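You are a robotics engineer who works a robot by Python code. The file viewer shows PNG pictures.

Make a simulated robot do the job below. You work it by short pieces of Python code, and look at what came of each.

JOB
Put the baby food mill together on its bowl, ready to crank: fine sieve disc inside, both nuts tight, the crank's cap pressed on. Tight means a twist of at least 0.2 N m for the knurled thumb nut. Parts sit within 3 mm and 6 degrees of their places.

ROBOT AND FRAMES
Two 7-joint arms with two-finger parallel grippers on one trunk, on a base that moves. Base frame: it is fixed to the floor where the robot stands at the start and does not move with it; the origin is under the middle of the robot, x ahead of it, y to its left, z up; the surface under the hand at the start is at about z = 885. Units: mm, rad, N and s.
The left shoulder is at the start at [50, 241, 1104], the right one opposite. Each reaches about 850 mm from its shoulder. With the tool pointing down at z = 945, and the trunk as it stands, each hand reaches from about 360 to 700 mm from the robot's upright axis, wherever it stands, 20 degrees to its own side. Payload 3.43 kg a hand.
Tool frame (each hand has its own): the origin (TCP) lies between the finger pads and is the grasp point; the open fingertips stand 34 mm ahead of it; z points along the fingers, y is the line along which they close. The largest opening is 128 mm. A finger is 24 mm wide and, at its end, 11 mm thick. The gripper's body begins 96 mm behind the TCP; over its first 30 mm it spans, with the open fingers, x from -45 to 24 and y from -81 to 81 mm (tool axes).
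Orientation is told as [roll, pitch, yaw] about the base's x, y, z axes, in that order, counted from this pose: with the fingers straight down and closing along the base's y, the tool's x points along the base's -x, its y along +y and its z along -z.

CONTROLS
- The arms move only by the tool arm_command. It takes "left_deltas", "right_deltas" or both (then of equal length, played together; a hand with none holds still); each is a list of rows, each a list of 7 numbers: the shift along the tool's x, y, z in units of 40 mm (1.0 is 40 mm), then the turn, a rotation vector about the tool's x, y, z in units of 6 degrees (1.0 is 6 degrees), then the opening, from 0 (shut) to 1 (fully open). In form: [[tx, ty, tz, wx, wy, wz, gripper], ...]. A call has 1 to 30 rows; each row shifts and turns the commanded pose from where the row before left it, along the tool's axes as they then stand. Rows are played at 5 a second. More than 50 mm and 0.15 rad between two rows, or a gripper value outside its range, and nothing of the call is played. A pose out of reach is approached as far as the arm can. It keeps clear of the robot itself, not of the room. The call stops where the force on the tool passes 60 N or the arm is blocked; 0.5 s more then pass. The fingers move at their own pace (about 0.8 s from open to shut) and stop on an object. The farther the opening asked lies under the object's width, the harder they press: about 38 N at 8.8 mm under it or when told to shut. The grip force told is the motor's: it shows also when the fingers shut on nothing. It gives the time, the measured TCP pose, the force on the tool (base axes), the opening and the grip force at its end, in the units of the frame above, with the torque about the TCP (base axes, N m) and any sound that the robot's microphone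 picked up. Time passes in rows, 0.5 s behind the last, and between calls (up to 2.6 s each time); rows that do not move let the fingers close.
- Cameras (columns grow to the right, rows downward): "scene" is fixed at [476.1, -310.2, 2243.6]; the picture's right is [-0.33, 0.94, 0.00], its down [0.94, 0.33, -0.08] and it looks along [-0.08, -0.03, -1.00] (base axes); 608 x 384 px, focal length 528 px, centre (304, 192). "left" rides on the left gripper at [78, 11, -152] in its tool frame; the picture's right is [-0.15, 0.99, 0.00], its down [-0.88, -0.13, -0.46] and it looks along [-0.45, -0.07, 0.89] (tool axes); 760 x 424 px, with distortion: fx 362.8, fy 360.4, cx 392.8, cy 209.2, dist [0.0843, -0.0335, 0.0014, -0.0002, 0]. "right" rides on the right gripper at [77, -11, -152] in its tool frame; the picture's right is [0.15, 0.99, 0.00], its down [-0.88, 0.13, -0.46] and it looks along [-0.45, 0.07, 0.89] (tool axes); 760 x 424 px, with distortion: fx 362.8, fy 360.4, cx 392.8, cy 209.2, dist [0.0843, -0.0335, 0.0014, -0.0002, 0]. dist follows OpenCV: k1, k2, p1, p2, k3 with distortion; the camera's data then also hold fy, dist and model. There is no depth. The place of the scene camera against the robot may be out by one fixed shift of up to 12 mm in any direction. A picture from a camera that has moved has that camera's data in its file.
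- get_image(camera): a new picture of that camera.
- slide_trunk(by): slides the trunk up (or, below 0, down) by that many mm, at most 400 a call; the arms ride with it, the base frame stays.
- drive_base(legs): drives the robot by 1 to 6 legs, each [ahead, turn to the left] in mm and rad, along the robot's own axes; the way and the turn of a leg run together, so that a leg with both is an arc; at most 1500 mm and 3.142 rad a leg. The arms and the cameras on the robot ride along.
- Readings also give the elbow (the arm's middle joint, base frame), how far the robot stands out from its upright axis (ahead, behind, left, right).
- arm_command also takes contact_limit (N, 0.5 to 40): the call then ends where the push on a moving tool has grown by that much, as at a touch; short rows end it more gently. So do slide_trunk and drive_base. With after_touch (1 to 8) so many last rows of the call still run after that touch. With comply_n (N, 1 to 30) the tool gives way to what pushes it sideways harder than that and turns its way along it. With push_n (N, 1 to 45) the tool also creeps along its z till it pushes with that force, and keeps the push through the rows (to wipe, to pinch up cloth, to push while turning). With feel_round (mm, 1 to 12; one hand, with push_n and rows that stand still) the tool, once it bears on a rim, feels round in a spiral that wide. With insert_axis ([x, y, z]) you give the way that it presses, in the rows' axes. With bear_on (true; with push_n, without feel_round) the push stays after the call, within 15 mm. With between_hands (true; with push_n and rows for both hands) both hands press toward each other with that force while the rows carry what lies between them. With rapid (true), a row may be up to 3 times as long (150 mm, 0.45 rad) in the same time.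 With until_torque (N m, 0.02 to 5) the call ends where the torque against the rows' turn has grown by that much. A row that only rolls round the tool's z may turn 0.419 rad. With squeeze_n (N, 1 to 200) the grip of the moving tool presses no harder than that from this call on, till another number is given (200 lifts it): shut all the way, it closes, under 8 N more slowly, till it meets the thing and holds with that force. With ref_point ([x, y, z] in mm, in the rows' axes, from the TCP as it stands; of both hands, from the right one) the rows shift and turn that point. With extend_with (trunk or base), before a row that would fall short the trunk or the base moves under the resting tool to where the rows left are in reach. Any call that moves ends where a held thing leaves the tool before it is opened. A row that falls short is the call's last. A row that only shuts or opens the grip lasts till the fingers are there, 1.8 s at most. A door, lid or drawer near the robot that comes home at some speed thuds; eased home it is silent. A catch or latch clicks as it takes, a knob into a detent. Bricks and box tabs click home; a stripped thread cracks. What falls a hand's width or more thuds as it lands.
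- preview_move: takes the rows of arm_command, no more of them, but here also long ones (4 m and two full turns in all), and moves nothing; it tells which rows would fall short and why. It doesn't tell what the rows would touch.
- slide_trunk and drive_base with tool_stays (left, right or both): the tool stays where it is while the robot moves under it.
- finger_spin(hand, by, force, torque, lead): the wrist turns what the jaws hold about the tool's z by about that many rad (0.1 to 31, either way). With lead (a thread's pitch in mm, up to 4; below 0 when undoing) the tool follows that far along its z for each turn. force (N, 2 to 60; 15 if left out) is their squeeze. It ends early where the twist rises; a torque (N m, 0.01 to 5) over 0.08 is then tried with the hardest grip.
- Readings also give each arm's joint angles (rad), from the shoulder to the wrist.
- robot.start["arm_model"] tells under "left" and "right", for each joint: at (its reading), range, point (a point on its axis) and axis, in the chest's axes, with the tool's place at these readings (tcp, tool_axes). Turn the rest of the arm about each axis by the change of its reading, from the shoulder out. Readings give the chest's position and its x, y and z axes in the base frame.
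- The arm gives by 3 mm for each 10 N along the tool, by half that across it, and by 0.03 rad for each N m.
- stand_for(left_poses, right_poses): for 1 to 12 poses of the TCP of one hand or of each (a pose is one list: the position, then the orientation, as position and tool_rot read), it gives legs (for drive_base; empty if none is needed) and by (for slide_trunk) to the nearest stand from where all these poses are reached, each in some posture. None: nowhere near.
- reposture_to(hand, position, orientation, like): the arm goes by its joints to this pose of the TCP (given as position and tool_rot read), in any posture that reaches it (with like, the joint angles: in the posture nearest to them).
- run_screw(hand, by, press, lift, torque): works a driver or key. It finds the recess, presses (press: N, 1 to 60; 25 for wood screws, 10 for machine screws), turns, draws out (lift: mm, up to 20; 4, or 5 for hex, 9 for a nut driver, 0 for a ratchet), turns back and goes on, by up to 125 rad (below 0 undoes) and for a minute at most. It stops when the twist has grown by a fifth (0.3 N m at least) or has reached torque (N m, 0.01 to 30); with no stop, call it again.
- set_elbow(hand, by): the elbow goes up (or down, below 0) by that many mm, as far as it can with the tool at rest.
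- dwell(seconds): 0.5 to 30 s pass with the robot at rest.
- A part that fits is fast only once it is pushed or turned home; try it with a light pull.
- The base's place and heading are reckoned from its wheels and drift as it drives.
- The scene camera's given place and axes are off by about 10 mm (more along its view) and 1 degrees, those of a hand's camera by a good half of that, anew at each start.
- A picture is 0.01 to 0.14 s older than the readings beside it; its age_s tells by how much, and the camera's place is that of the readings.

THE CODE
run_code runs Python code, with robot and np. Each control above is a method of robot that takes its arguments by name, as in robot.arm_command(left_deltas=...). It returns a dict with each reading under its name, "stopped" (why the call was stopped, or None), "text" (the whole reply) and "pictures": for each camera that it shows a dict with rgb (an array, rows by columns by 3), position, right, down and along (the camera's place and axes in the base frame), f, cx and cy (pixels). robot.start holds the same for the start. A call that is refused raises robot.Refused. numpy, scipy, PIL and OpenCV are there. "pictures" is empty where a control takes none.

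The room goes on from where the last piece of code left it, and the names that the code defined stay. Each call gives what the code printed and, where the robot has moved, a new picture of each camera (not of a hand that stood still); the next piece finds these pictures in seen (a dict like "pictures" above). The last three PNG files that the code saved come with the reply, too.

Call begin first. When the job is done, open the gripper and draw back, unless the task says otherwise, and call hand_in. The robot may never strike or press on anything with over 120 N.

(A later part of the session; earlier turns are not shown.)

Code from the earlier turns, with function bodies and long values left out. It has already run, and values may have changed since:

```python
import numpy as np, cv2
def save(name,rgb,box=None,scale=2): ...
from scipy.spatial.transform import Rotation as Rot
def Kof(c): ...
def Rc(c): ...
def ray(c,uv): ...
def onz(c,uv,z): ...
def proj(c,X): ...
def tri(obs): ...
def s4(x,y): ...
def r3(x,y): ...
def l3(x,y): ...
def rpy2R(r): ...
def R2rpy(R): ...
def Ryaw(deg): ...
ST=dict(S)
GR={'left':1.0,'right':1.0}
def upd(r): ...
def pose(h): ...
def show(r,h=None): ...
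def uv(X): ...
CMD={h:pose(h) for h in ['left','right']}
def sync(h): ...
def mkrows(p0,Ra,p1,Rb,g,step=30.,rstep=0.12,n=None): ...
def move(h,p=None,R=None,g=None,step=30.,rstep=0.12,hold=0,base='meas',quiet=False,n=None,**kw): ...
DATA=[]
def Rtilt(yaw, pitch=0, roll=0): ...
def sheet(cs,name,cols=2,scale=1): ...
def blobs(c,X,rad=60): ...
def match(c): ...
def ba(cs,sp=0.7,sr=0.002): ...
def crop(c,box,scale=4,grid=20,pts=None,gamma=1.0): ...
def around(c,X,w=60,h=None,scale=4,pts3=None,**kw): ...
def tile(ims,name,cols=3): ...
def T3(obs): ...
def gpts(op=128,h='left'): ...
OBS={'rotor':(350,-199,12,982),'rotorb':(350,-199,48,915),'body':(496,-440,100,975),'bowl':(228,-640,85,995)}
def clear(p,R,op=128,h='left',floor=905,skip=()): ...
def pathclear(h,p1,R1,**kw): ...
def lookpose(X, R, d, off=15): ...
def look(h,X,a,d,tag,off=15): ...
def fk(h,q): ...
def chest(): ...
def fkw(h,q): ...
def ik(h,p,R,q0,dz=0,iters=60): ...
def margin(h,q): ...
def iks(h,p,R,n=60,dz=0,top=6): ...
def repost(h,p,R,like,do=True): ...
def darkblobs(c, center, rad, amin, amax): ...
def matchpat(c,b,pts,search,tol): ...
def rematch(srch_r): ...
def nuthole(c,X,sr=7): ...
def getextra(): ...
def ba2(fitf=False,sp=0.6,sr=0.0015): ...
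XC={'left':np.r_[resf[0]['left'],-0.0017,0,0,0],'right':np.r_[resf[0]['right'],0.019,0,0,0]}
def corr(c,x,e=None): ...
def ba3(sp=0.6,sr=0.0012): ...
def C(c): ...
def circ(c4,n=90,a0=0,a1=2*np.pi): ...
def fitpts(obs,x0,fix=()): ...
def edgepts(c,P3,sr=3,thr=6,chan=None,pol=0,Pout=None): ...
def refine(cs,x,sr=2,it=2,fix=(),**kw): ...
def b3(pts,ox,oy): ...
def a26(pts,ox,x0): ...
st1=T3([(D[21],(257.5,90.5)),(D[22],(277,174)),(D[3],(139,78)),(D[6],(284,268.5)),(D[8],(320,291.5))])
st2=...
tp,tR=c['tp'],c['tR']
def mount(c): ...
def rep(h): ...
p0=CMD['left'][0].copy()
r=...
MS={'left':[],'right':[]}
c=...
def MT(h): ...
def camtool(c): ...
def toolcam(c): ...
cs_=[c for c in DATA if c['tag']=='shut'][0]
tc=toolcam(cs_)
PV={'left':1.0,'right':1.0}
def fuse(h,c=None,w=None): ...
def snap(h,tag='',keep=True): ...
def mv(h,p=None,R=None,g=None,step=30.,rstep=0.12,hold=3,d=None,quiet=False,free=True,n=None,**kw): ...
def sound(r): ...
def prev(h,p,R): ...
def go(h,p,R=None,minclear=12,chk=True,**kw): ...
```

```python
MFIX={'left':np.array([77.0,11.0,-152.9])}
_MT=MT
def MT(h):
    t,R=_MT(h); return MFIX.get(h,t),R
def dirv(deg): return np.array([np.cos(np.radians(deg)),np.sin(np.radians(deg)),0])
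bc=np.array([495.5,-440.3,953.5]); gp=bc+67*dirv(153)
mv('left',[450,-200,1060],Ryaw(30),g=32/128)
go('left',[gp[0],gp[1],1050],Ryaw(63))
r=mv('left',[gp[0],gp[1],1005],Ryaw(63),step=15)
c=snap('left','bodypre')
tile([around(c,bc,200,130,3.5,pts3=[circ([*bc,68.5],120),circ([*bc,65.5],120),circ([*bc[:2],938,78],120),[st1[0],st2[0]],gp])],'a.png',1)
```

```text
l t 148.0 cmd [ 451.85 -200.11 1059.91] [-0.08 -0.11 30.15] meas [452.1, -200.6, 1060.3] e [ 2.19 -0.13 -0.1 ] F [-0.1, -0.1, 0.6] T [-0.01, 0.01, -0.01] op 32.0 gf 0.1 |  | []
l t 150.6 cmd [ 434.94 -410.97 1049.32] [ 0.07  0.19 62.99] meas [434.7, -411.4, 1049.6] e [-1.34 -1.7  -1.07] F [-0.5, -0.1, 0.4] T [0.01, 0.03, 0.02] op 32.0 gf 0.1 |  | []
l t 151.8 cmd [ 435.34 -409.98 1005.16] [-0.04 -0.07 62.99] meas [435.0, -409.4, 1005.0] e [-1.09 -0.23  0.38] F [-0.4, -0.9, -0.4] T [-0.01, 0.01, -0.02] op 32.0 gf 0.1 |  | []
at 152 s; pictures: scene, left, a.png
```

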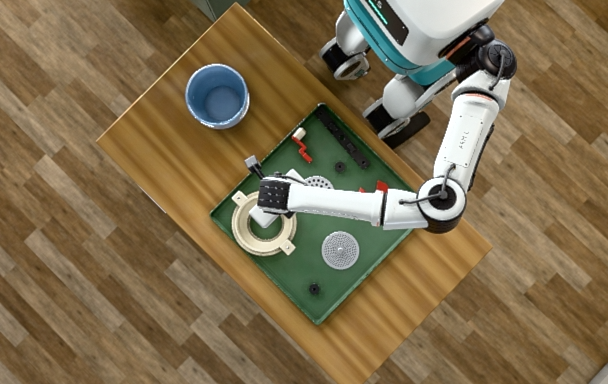

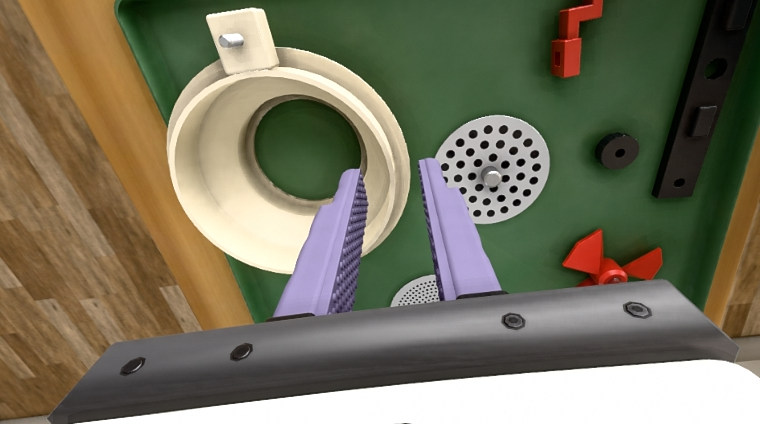

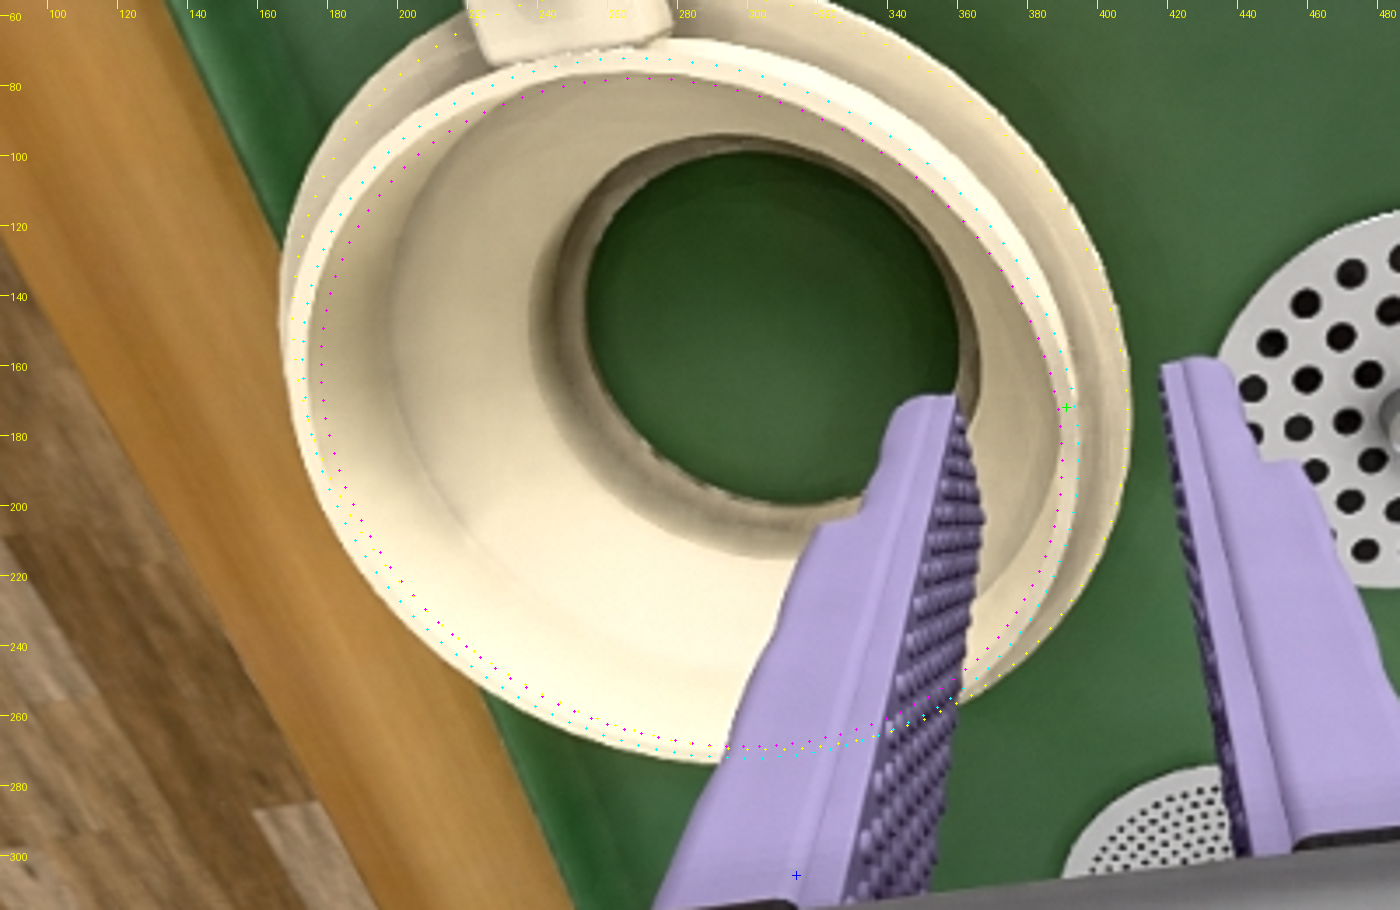

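```python
cb=[DATA[i] for i in (2,3,4,6,8,9,21,22,23,24)]+[c]
def green_edges(c,center,rmin,rmax,z):
    # boundary points of the cream region against tray/table
    rgb=np.asarray(c['rgb']).astype(int); m=((rgb[...,0]>120)&(rgb[...,0]-rgb[...,2]<75)&(rgb[...,0]>=rgb[...,1])&(rgb[...,1]>rgb[...,2])).astype(np.uint8)
    return m
hole,e=refine(cb,np.array([496.3,-440.4,889,42.]),3,3,thr=50); print('hole',hole,e)
ri,e=refine(cb,np.array([496.3,-440.6,954,67.]),2,3,thr=12); print('rim inner',ri,e)
ro,e=refine(cb,np.array([496.3,-440.6,954,70.5]),2,3,thr=12); print('rim outer',ro,e)
fl,e=refine(cb,np.array([496.3,-440.6,937,80.]),3,3,thr=50); print('flange',fl,e)
tile([around(k,bc,150,110,2.6,pts3=[circ(ri,120),circ(ro,120),circ(fl,120),circ(hole,120)]) for k in (c,DATA[22],DATA[6],DATA[24])],'a.png',2)
```

```text
hole [ 495.9  -440.48  890.63   41.74] 0.42063598268934044
rim inner [ 496.5  -440.36  956.88   65.95] 0.3466784606654585
rim outer [ 496.02 -440.39  956.5    68.92] 0.38523148808585006
flange [ 496.13 -440.52  937.36   79.55] 0.39072355367881073
at 152 s; pictures: a.png
```

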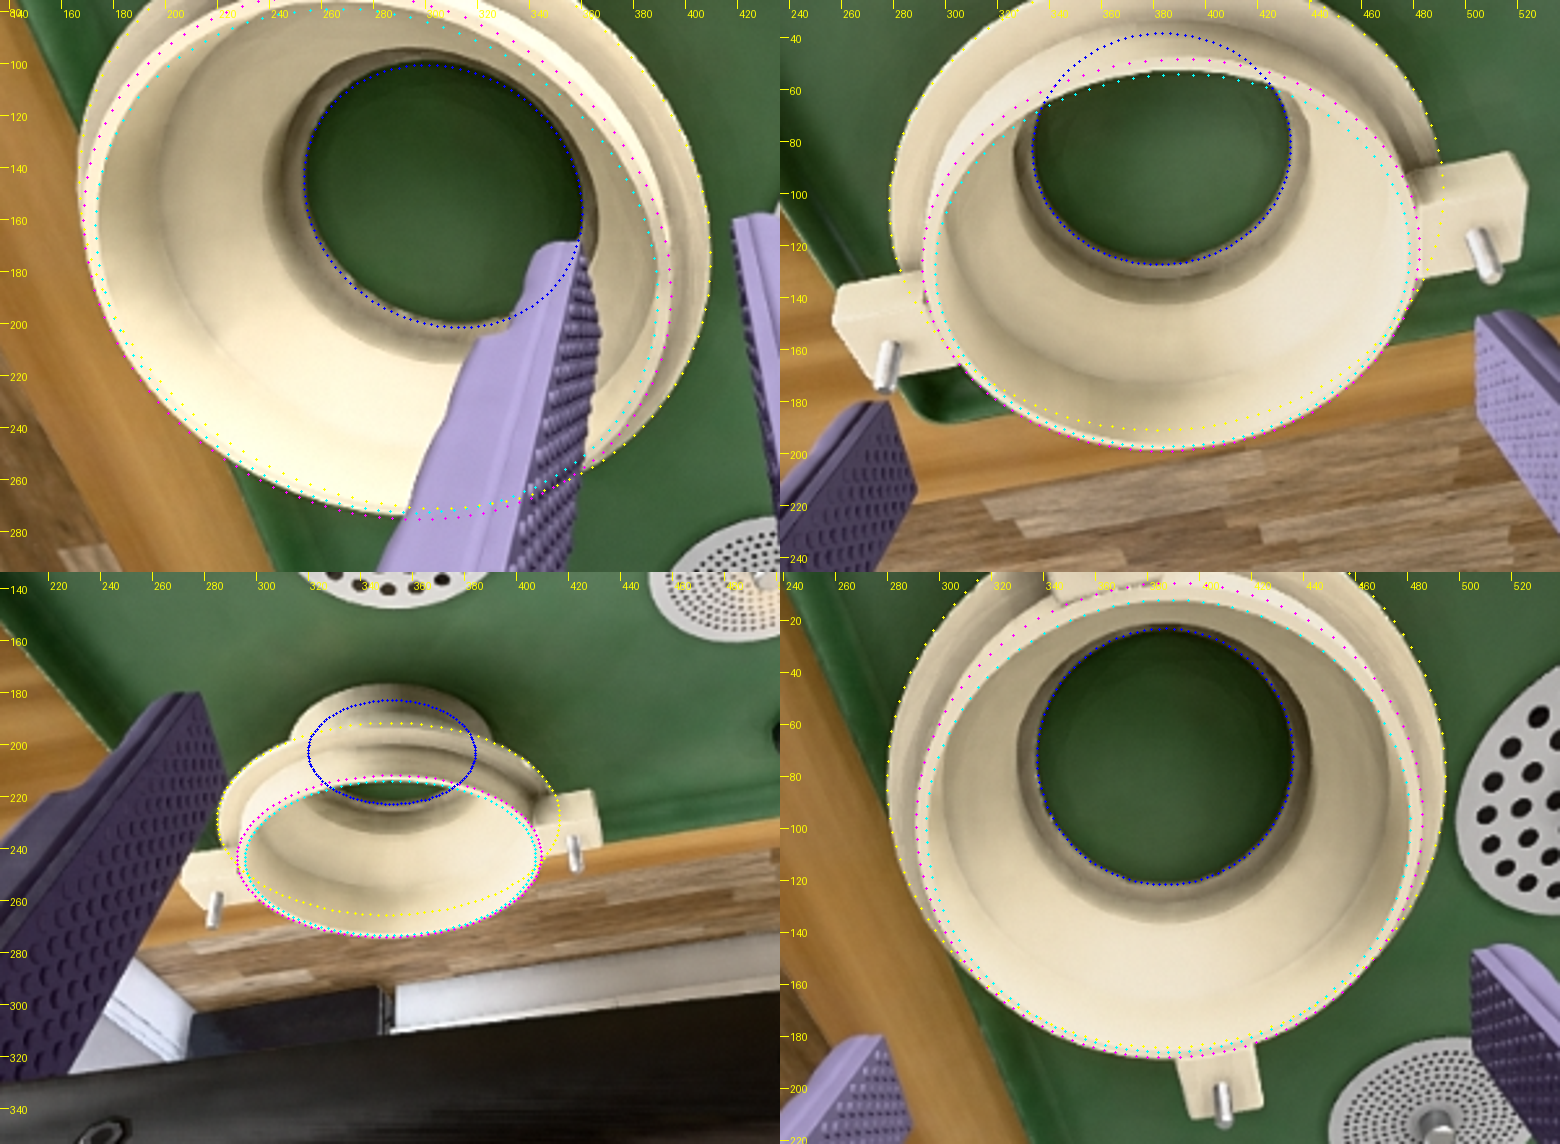

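```python
bc=np.array([496.1,-440.4,956.5]); gp=bc+67.0*dirv(153)
mv('left',[gp[0],gp[1],996],Ryaw(63),g=22/128)
r=mv('left',[gp[0],gp[1],976],step=3,contact_limit=5)
r=mv('left',g=0,hold=7,free=False)
cg=snap('left','bodygrip'); Tg=CMD['left']
r=mv('left',d=[0,0,12],step=3,hold=4)
c=snap('left','bodylift')
tile([around(k,bc,170,130,2.2,pts3=[circ(ri+[0,0,dz,0],120),circ(ro+[0,0,dz,0],120),circ(fl+[0,0,dz,0],120),circ(hole+[0,0,dz,0],120)]) for k,dz in ((cg,0),(c,12))],'a.png',2)
```

```text
l t 152.7 cmd [ 436.35 -409.4   996.58] [-0.04 -0.08 63.01] meas [436.1, -408.8, 996.9] e [-0.18  1.8   1.79] F [-0.7, -0.3, -0.2] T [0.02, 0.02, -0.02] op 22.1 gf 0.1 |  | []
l t 154.9 cmd [ 435.98 -409.86  976.31] [-0.08 -0.1  62.99] meas [434.2, -409.1, 977.6] e [-1.55  0.46  1.11] F [-0.3, 0.7, -0.3] T [-0.01, -0.04, -0.01] op 22.1 gf 0.1 |  | []
l t 157.1 cmd [ 435.98 -409.86  976.31] [-0.08 -0.1  62.99] meas [436.2, -409.9, 974.7] e None F [0.0, -0.3, -0.4] T [0.01, 0.04, 0.01] op 3.6 gf 38.1 |  | []
l t 158.8 cmd [ 435.69 -409.63  988.17] [ 0.02 -0.12 63.01] meas [435.5, -409.0, 988.0] e [-1.03  0.82 -0.48] F [-0.1, -0.4, -1.8] T [0.02, 0.11, 0.01] op 3.6 gf 37.9 |  | []
at 159 s; pictures: scene, left, a.png
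```

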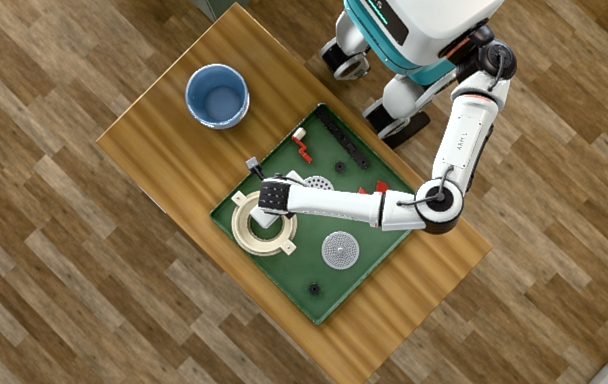

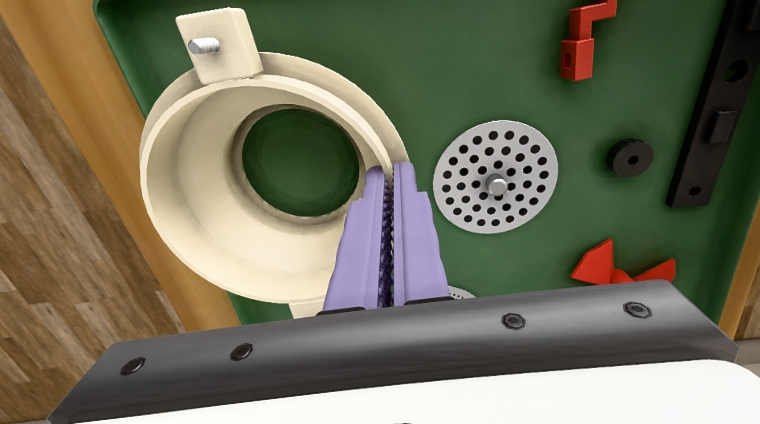

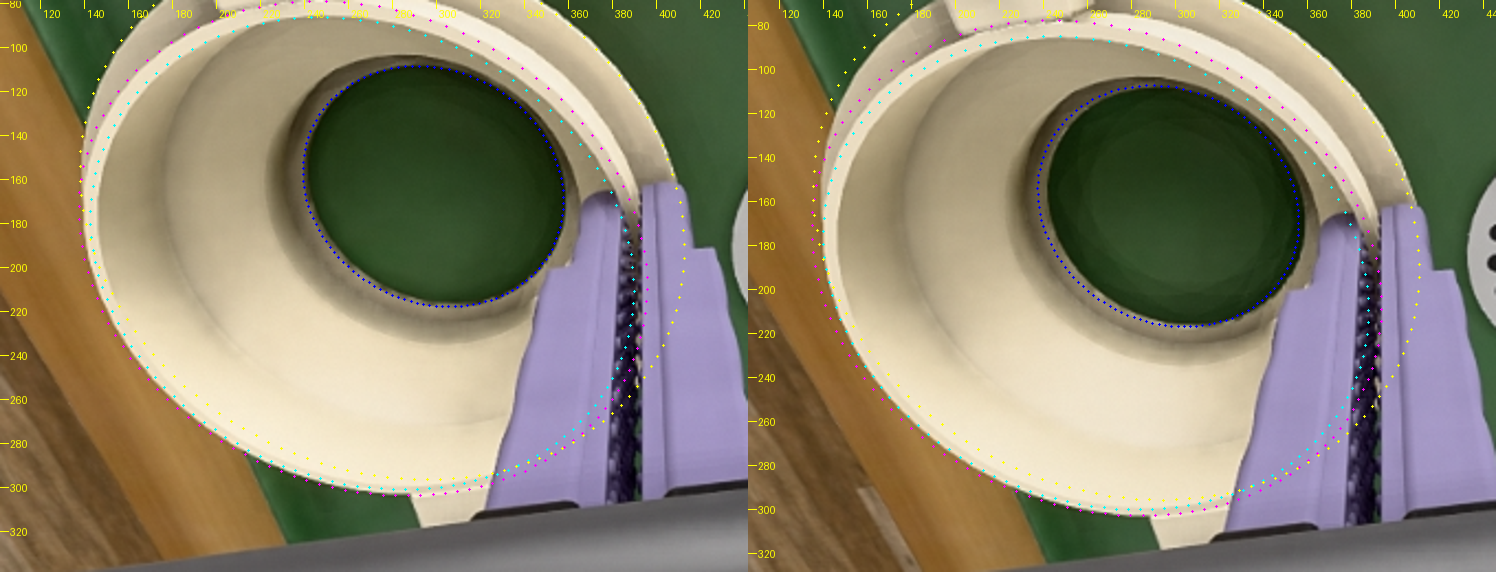

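```python
bowl=np.array([237.0,-644.7,979.5])
mv('left',[gp[0],gp[1],1100],step=15)
tg=bowl+66.5*dirv(113)
go('left',[tg[0],tg[1],1100],Ryaw(23),chk=False,step=15,rstep=0.06)
c=snap('left','bodyover')
R=Rtilt(20,-55); p=lookpose([237,-645,1000],R,175,0)
print(p,pathclear('right',p,R),prev('right',p,R))
```

```text
l t 161.1 cmd [ 435.88 -409.64 1099.66] [ 0.09 -0.11 63.02] meas [436.1, -410.4, 1099.3] e [-1.42  0.95 -0.92] F [0.9, 0.5, -1.8] T [0.05, 0.09, 0.02] op 3.6 gf 37.8 |  | []
l t 165.6 cmd [ 211.26 -583.09 1098.87] [-0.16  0.1  22.87] meas [211.1, -582.7, 1099.1] e [ 0.37  0.59 -1.68] F [0.3, 0.6, -1.5] T [0.07, 0.04, -0.02] op 3.6 gf 37.7 |  | []
[ 102.29 -694.03 1100.38] (np.float64(107.43289984068291), 'bowl') right hand would fall short: row 8, 9, 10 (row 8: joint 7 at its end (1 is at the shoulder); short by 10.0 mm and 0.122 rad; another posture of the arm reaches the last pose; with extend_with the robot looks for a place from which the rows are in reach)
at 166 s; pictures: scene, left
```

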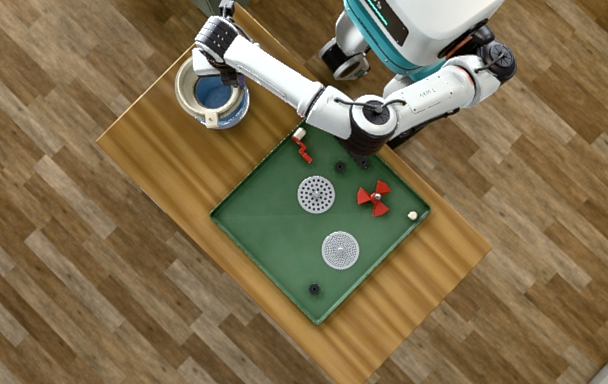

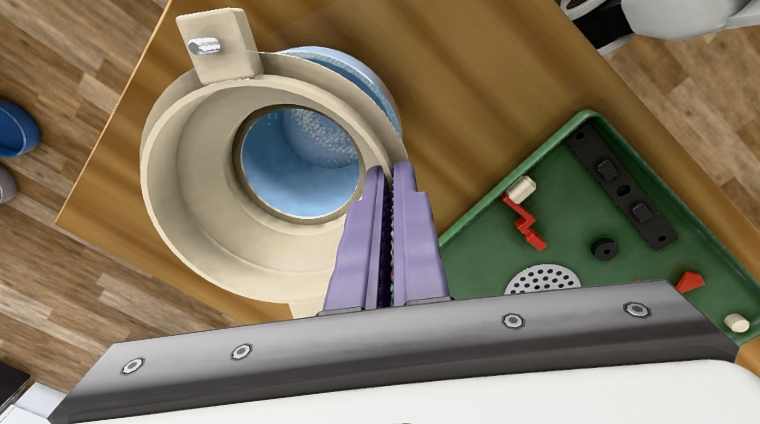

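```python
def Rside(az,pitch,spin=0): return Rtilt(az,pitch)@Rot.from_euler('z',spin,degrees=True).as_matrix()
def campose(X,R,d,h,up=0.0):
    # put X on the camera's axis at distance d (up: fraction toward the picture's top)
    t,Rm=MT(h); Rcw=R@Rm; return np.array(X,float)-d*(Rcw[:,2]-up*Rcw[:,1])-R@t
for az in (-20,0,20,40):
  for pit,sp in ((-55,0),(-70,0),(-75,-90),(-75,90),(-90,180)):
    R=Rside(az,pit,sp); p=campose([237,-645,1000],R,340,'right',0.15)
    t=prev('right',p,R); sol=iks('right',p,R,12,top=1)
    print(az,pit,sp,p,'%.0f'%clear(p,R,128,'right',885)[0],t[:110].replace('right hand would fall short:',''), [(round(s_[0],2),s_[1]) for s_ in sol])
```

```text
-20 -55 0 [  85.58 -594.46 1073.87] 96  row 5, 6, 7 (row 5: joint 4 at its end (1 is at the shoulder); short by 20.0 mm a []
-20 -70 0 [  72.72 -589.78 1030.05] 83  row 5, 6, 7, 8, 9 (row 5: joint 4 at its end (1 is at the shoulder); short by 22. []
-20 -75 -90 [  70.33 -617.35 1048.95] 73  row 7, 8, 9, 10, 11, 12, 13, 14, 15 (row 7: joint 4 at its end (1 is at the shoul []
-20 -75 90 [  89.46 -558.29 1040.65] 74  row 7, 8, 9, 10, 11, 12, 13, 14 (row 7: joint 4 at its end (1 is at the shoulder) []
-20 -90 180 [  75.82 -581.76 1031.02] 82  row 15, 16, 17, 18, 19, 20, 21, 22 (row 15: joint 4 at its end (1 is at the shoul []
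0 -55 0 [  77.42 -649.29 1073.87] 96  row 7, 8 (row 7: joint 4 at its end (1 is at the shoulder); short by 17.0 mm and  []
0 -70 0 [  63.74 -649.29 1030.05] 83  row 6, 7, 8, 9, 10 (row 6: joint 4 at its end (1 is at the shoulder); short by 11 []
0 -75 -90 [  70.92 -676.02 1048.95] 73  row 8, 9, 10, 11, 12, 13, 14, 15, 16, 17 (row 8: joint 4 at its end (1 is at the  []
0 -75 90 [  68.7  -613.98 1040.65] 74  row 8, 9, 10, 11, 12 (row 8: joint 4 at its end (1 is at the shoulder); short by  []
0 -90 180 [  63.91 -640.71 1031.02] 82  row 19, 20 (row 19: joint 3 at its end (1 is at the shoulder); short by 7.0 mm an [(np.float64(0.02), array([ 1.43,  1.65, -2.29,  2.5 , -1.58, -0.61, -0.63]))]
20 -55 0 [  88.51 -703.61 1073.87] 96  row 8, 9, 10 (row 8: joint 7 at its end (1 is at the shoulder); short by 12.0 mm  [(np.float64(0.32), array([ 1.85,  1.57, -1.79,  2.19, -1.09,  0.74,  2.58]))]
20 -70 0 [  75.66 -708.29 1030.05] 83  row 7, 8, 9, 10, 11 (row 7: joint 7 at its end (1 is at the shoulder); short by 4 [(np.float64(0.36), array([ 0.95,  1.67, -1.29,  2.15, -0.3 ,  0.45,  1.58]))]
20 -75 -90 [  91.55 -730.95 1048.95] 73  row 9, 10, 11, 12, 13, 14, 15, 16, 17, 18, 19 (row 9: joint 7 at its end (1 is at [(np.float64(0.46), array([ 1.17,  1.61, -1.47,  2.05, -0.18,  0.51, -0.09]))]
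20 -75 90 [  68.24 -673.41 1040.65] 74 every row is in reach [(np.float64(0.24), array([ 0.73,  1.73, -1.16,  2.27,  0.12,  0.39,  2.7 ]))]
20 -90 180 [  72.88 -700.16 1031.02] 82 every row is in reach [(np.float64(0.45), array([ 1.23,  1.61, -1.83,  2.07,  0.51,  0.67, -2.5 ]))]
40 -55 0 [ 117.52 -750.86 1073.87] 96  row 6, 7, 8, 9, 10, 11 (row 6: joint 7 at its end (1 is at the shoulder); short b [(np.float64(0.61), array([ 1.13,  1.26, -0.97,  1.68,  2.26, -1.21, -1.04]))]
40 -70 0 [ 107.04 -759.66 1030.05] 83  row 6, 7, 8, 9, 10, 11, 12 (row 6: joint 7 at its end (1 is at the shoulder); sho [(np.float64(0.92), array([ 1.26,  1.34, -1.46,  1.59, -0.37,  1.04,  1.55]))]
40 -75 -90 [ 129.72 -775.52 1048.95] 73  row 8, 9, 10, 11, 12, 13, 14, 15, 16, 17, 18, 19, 20, 21 (row 8: joint 7 at its e [(np.float64(0.8), array([ 0.71,  1.13, -0.65,  1.47, -0.65,  1.21,  0.18]))]
40 -75 90 [  88.13 -729.42 1040.65] 74 every row is in reach [(np.float64(0.56), array([ 0.2 ,  1.06, -0.08,  1.74,  2.3 , -1.23,  0.33]))]
40 -90 180 [ 101.65 -752.97 1031.02] 82 every row is in reach [(np.float64(0.79), array([ 0.32,  1.07, -0.38,  1.5 , -0.45,  1.22, -1.62]))]
at 166 s; pictures: scene
```

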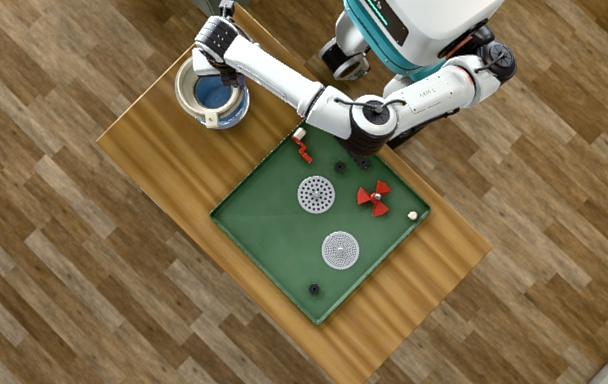

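```python
go('right',[-20,-760,1230],Rtilt(-70,-10,-15))
c1=snap('right','room')
go('right',[-60,-700,1230],Rtilt(-90,-25,-10))
c2=snap('right','room')
sheet([c1,c2],'a.png')
```

```text
r t 167.7 cmd [ -20.02 -759.76 1230.97] [-15.07  -9.97 -70.16] meas [-19.6, -760.2, 1230.7] e [-0.02  0.29  1.16] F [0.0, 0.2, -0.6] T [-0.04, -0.01, 0.01] op 128.0 gf 0.0 |  | []
r t 169.2 cmd [ -60.89 -700.48 1228.96] [ -9.9  -24.95 -89.9 ] meas [-61.9, -700.3, 1228.4] e [-1.79 -0.97 -2.09] F [0.8, -0.5, 1.4] T [0.04, 0.01, 0.0] op 128.0 gf 0.0 |  | []
at 169 s; pictures: scene, right, a.png
```

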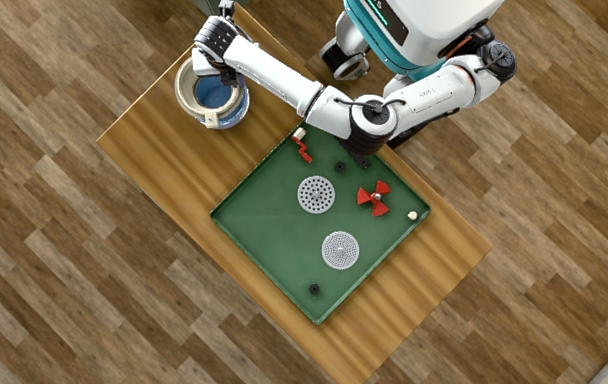

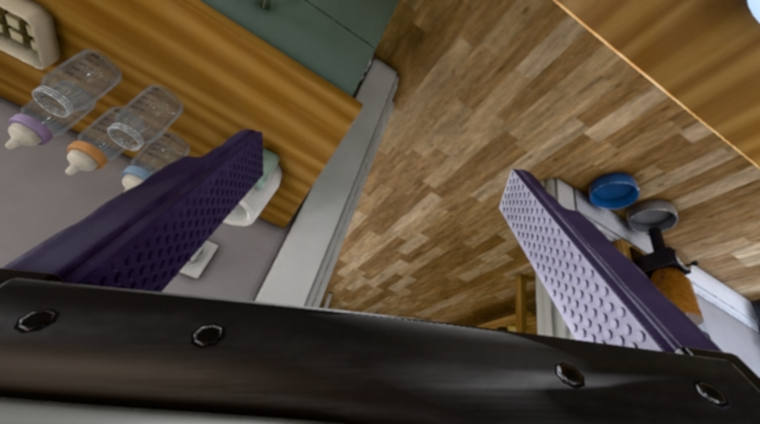

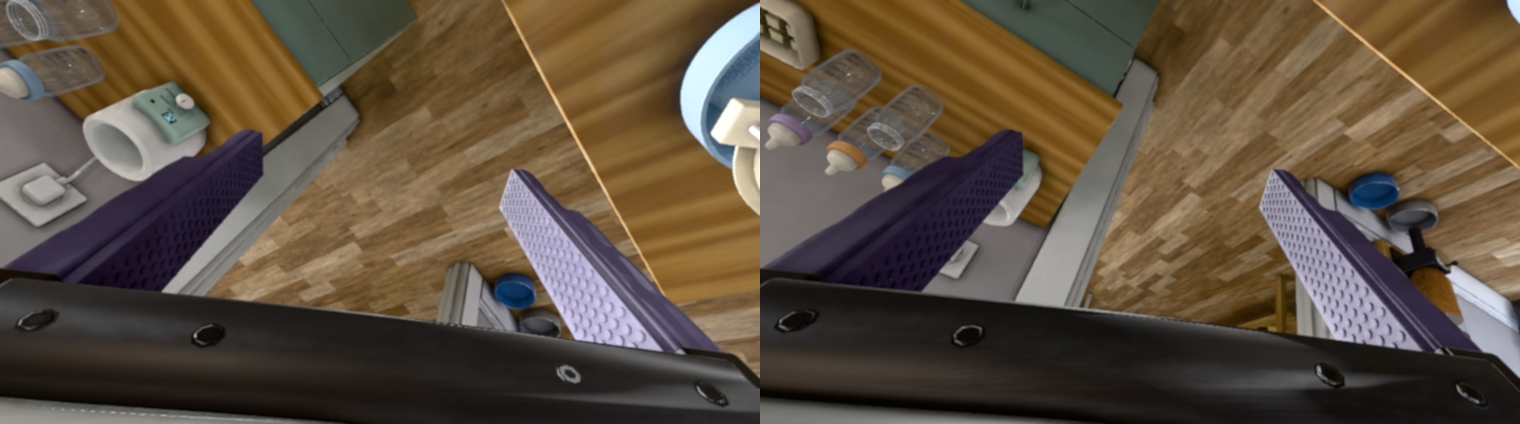

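```python
X,e=T3([(c1,(321,100)),(c2,(362,104))]);print('counter corner',X,uv(X),e)
X,e=T3([(c1,(26,20)),(c2,(126,136))]);print('bottle top',X,uv(X),e)
print('warmer',uv(onz(C(c1),(185,101),950)),uv(onz(C(c1),(114,147),1030)))
print('wall foot',uv(onz(C(c2),(289,228),895)),'door frame',uv(onz(C(c2),(398,75),0)),uv(onz(C(c1),(358,118),0)))
print('table edge',uv(onz(C(c1),(505,0),885)),uv(onz(C(c1),(660,280),885)))
```

```text
counter corner [-187.22 -974.22  803.71] [ 252. -960.  804.] [ 0.4  0.1 -0.4  0.1]
bottle top [ -523.79 -1002.07   967.5 ] [  -40. -1130.   968.] [ 1.8  0.4 -1.2  0.3]
warmer [  145. -1043.   950.] [  143. -1111.  1030.]
wall foot [  256. -1301.   895.] door frame [  383. -1383.     0.] [  380. -1384.     0.]
table edge [ 295. -645.  885.] [ 740. -646.  885.]
at 169 s; pictures: none, as the robot has not moved
```

```python
go('right',[10,-760,1160],Ryaw(-60))
R=Rside(45,-95,180); p=campose([237,-645,1000],R,340,'right',0.15); print(p)
Rm=Rside(45,-60,130)
go('right',[50,-790,1100],Rm)
go('right',p,R)
print(ST['right_joint angles'],uv(np.array(ST['right_elbow'])))
cr=snap('right','side')
```

```text
r t 171.3 cmd [   9.69 -760.07 1160.07] [ -0.11  -0.05 -60.14] meas [9.9, -760.0, 1160.2] e [-0.69 -0.15  0.15] F [0.0, -0.2, -0.4] T [0.01, -0.02, 0.01] op 128.0 gf 0.0 |  | []
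[ 110.21 -765.94 1015.72]
r t 174.0 cmd [  50.35 -789.9  1100.07] [ 52.95  33.83 -67.79] meas [51.0, -789.7, 1101.5] e [0.91 0.26 0.18] F [0.6, 0.0, 0.1] T [0.01, 0.0, 0.0] op 128.0 gf 0.0 |  | []
r t 176.5 cmd [ 110.64 -766.19 1015.95] [-179.91   84.99   45.03] meas [112.0, -766.9, 1016.0] e [ 1.08 -0.65  0.58] F [0.6, -0.4, -0.1] T [0.01, 0.01, 0.01] op 128.0 gf 0.1 |  | []
[1.454, 1.1, -2.101, 1.248, 0.394, 1.414, -2.218] [ 108. -824. 1168.]
at 177 s; pictures: scene, right
```

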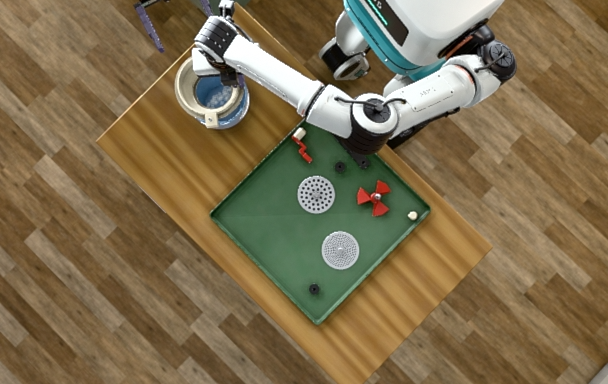

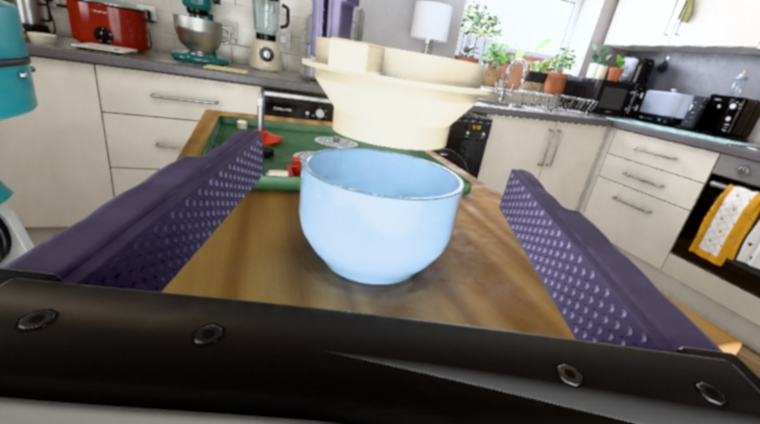

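```python
def carried(P,Tg,h='left'):
    p,R=CMD[h]; return (np.asarray(P,float)-Tg[0])@Tg[1]@R.T+p
print(carried(bc,Tg))
tile([around(cr,[237,-645,1000],130,140,4,pts3=[carried(circ(ro),Tg),carried(circ(fl),Tg),carried(circ([496.1,-440.4,889,49]),Tg),circ([237,-644.7,979.5,74.6]),circ([237,-644.7,979.5,70])])],'a.png',1)
```

```text
[ 237.5  -645.24 1079.17]
at 177 s; pictures: a.png
```

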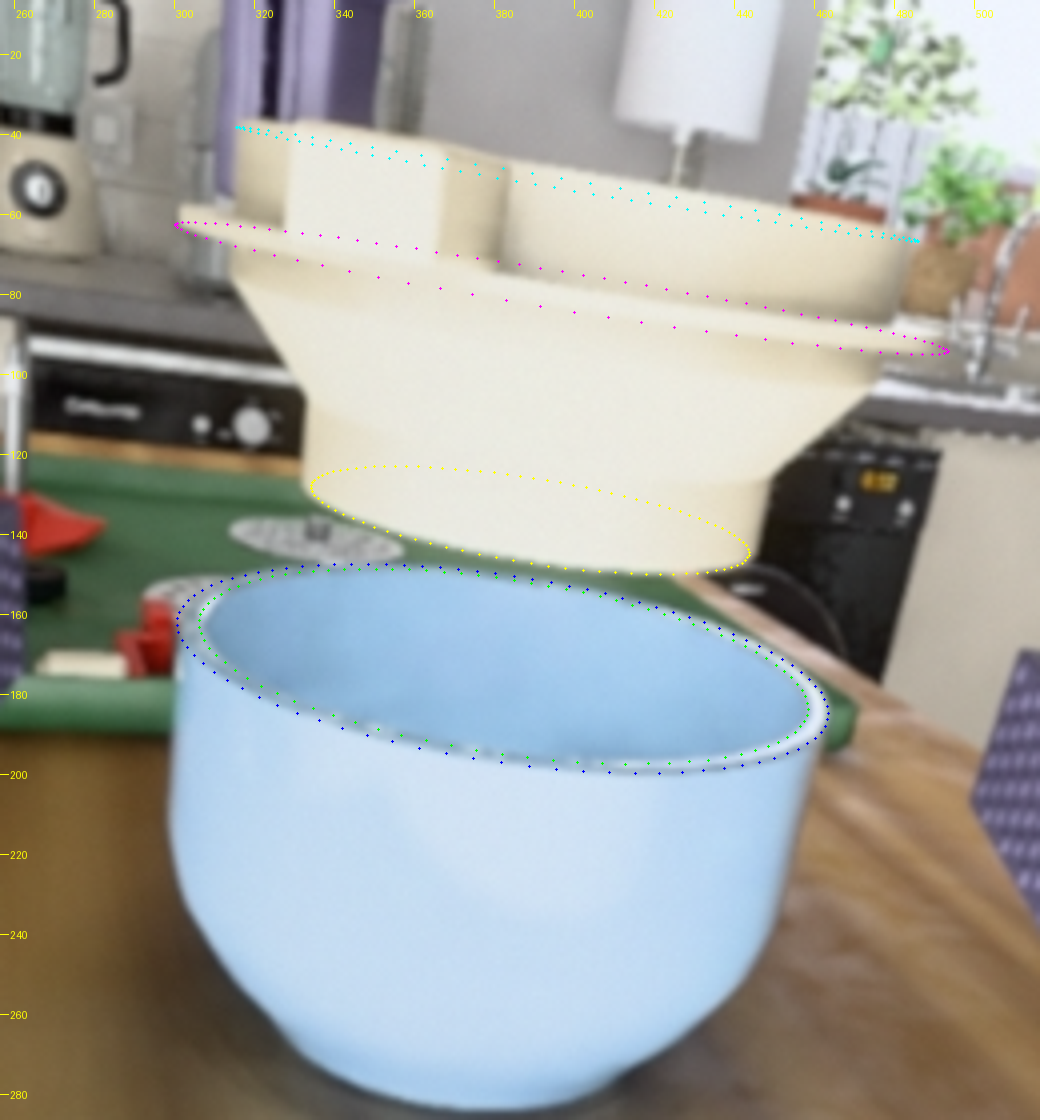

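```python
p=CMD['left'][0]+np.r_[bowl[:2]-carried(bc,Tg)[:2],0]+0.6*dirv(-67)*(-1)
mv('left',[p[0],p[1],1036],Ryaw(23),step=8)
cr1=snap('right','side')
r=mv('left',[p[0],p[1],1014],step=1.2,contact_limit=4,free=False)
r=upd(robot.dwell(seconds=1)); show(r,'left')
cr2=snap('right','side')
tile([around(k,[237,-645,985],120,70,5,pts3=[circ([237,-644.7,979.5,74.6])]) for k in (cr1,cr2)],'a.png',1)
```

```text
l t 178.8 cmd [ 210.37 -580.99 1036.38] [-0.01  0.03 22.89] meas [209.7, -580.1, 1036.0] e [-0.36  2.25  0.87] F [-0.2, 0.0, -0.3] T [0.07, 0.01, 0.02] op 3.6 gf 37.9 |  | []
l t 183.1 cmd [ 210.49 -581.76 1019.1 ] [-0.01  0.03 22.89] meas [211.0, -581.7, 1019.1] e None F [-0.4, 1.0, 0.0] T [0.03, -0.04, -0.06] op 3.6 gf 38.3 | stopped in row 19 (left hand): the force on the tool changed by as much as was asked; the  | []
left t 184.1 p [210.7, -581.7, 1018.7] rpy [-0.3 -0.2 22.9] F [-0.4, -1.4, 0.9] T [0.01, -0.06, -0.03] op 3.6 gf 37.7 stop: None
at 184 s; pictures: scene, left, a.png
```

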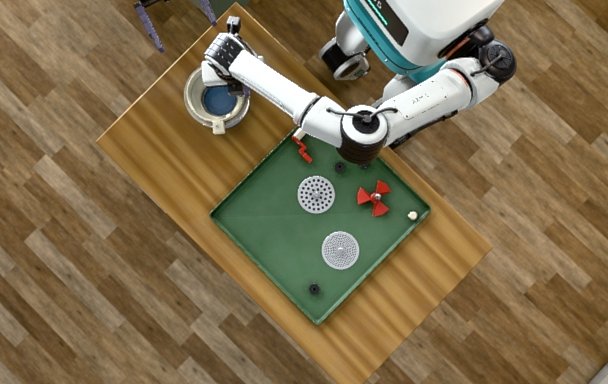

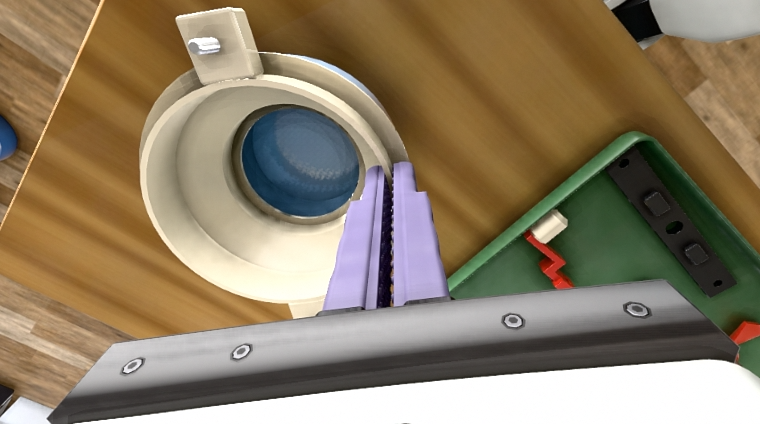

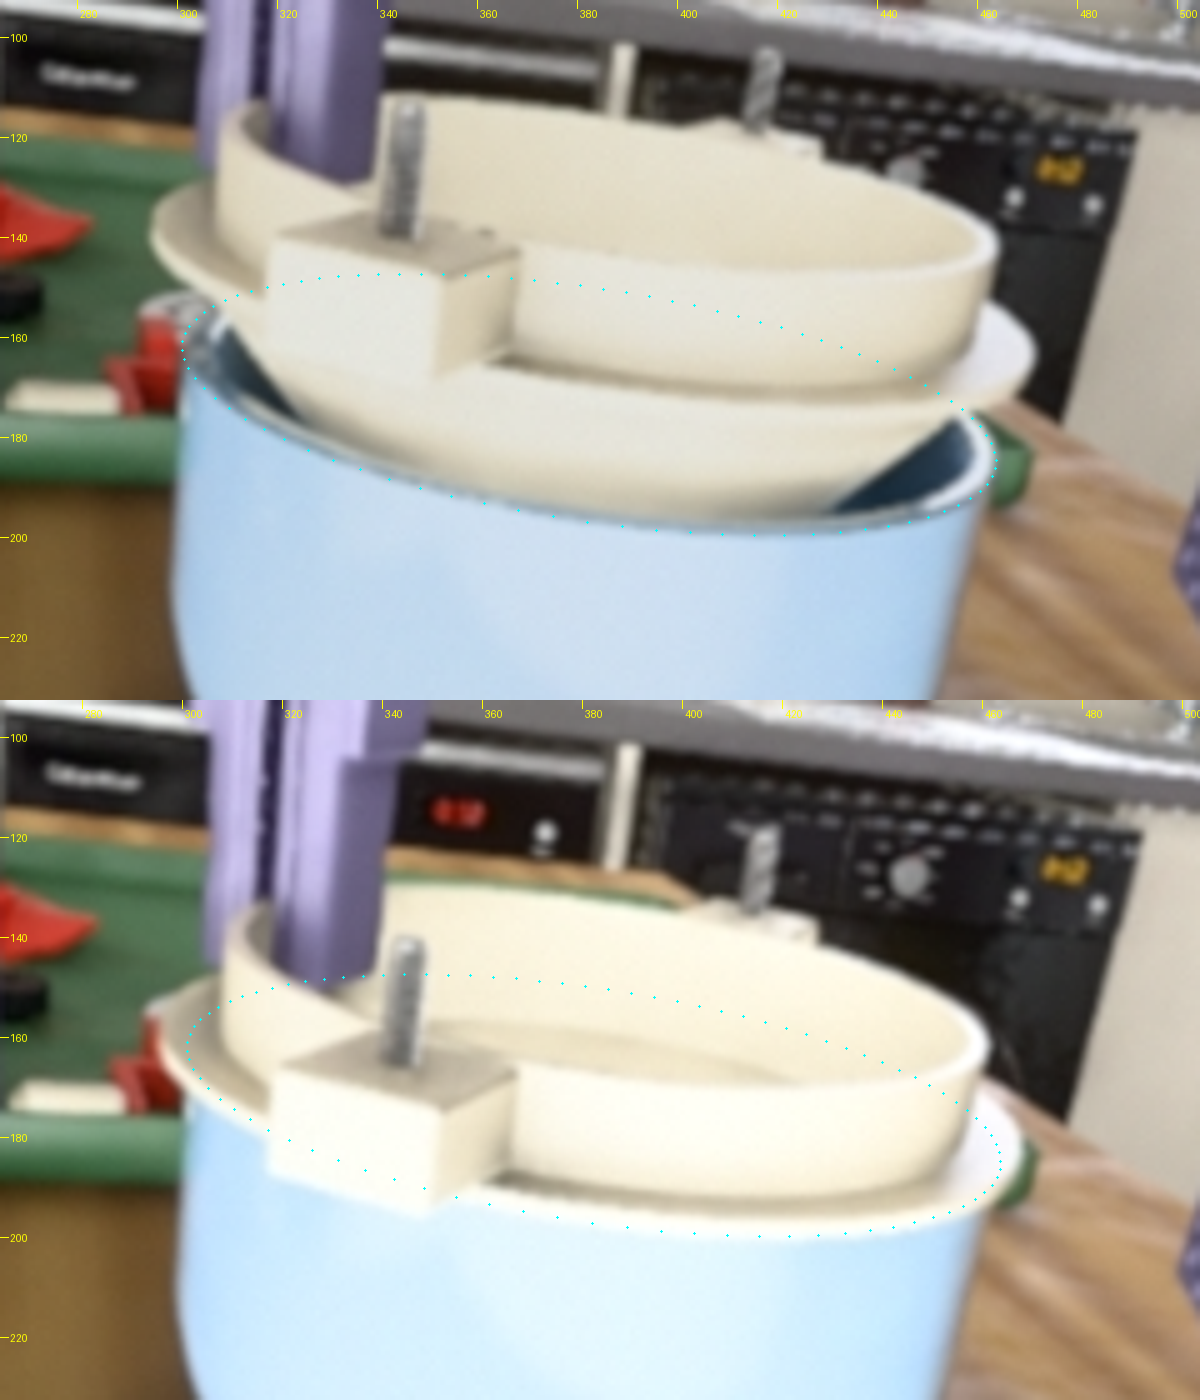

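```python
mv('left',g=20/128,hold=6,free=False)
mv('left',d=[0,0,60],step=10)
mv('left',g=1.0,hold=5)
OBS['body']=(237,-644.7,100,1016)
def look(h,X,a,d,tag,off=15,**kw):
    R=Rtilt(*a); p=lookpose(X,R,d,off)
    try: r=go(h,p,R,quiet=True,**kw)
    except Exception as ex: print(ex); return None
    upd(robot.dwell(seconds=0.5))
    c=snap(h,tag); return c
mill=[237,-644.7,975]
V1=[snap('left','mill')]
for a,d,off in [((20,0,-10),125,15),((-20,-10,-10),125,15),((-55,-10,0),125,15),((-55,-30,0),125,10)]:
    c=look('left',mill,a,d,'mill',off)
    if c: V1.append(c)
V1.append(snap('right','mill'))
sheet(V1,'a.png')
```

```text
l t 185.8 cmd [ 210.49 -581.76 1019.1 ] [-0.01  0.03 22.89] meas [210.7, -581.7, 1018.7] e None F [0.6, 1.4, -1.0] T [-0.04, 0.0, 0.0] op 20.3 gf 0.0 |  | []
l t 187.7 cmd [ 210.85 -581.61 1078.57] [-0.19 -0.1  22.84] meas [211.4, -581.2, 1078.2] e [ 0.52  0.23 -0.78] F [0.2, 0.6, 0.2] T [0.01, -0.02, 0.02] op 20.3 gf 0.0 |  | []
l t 190.1 cmd [ 210.92 -581.57 1078.42] [-0.23 -0.13 22.82] meas [211.4, -581.2, 1078.1] e [ 0.17  0.09 -0.35] F [-0.1, -0.3, -0.6] T [0.04, -0.03, 0.0] op 128.0 gf 0.0 |  | []
at 198 s; pictures: scene, left, a.png
```

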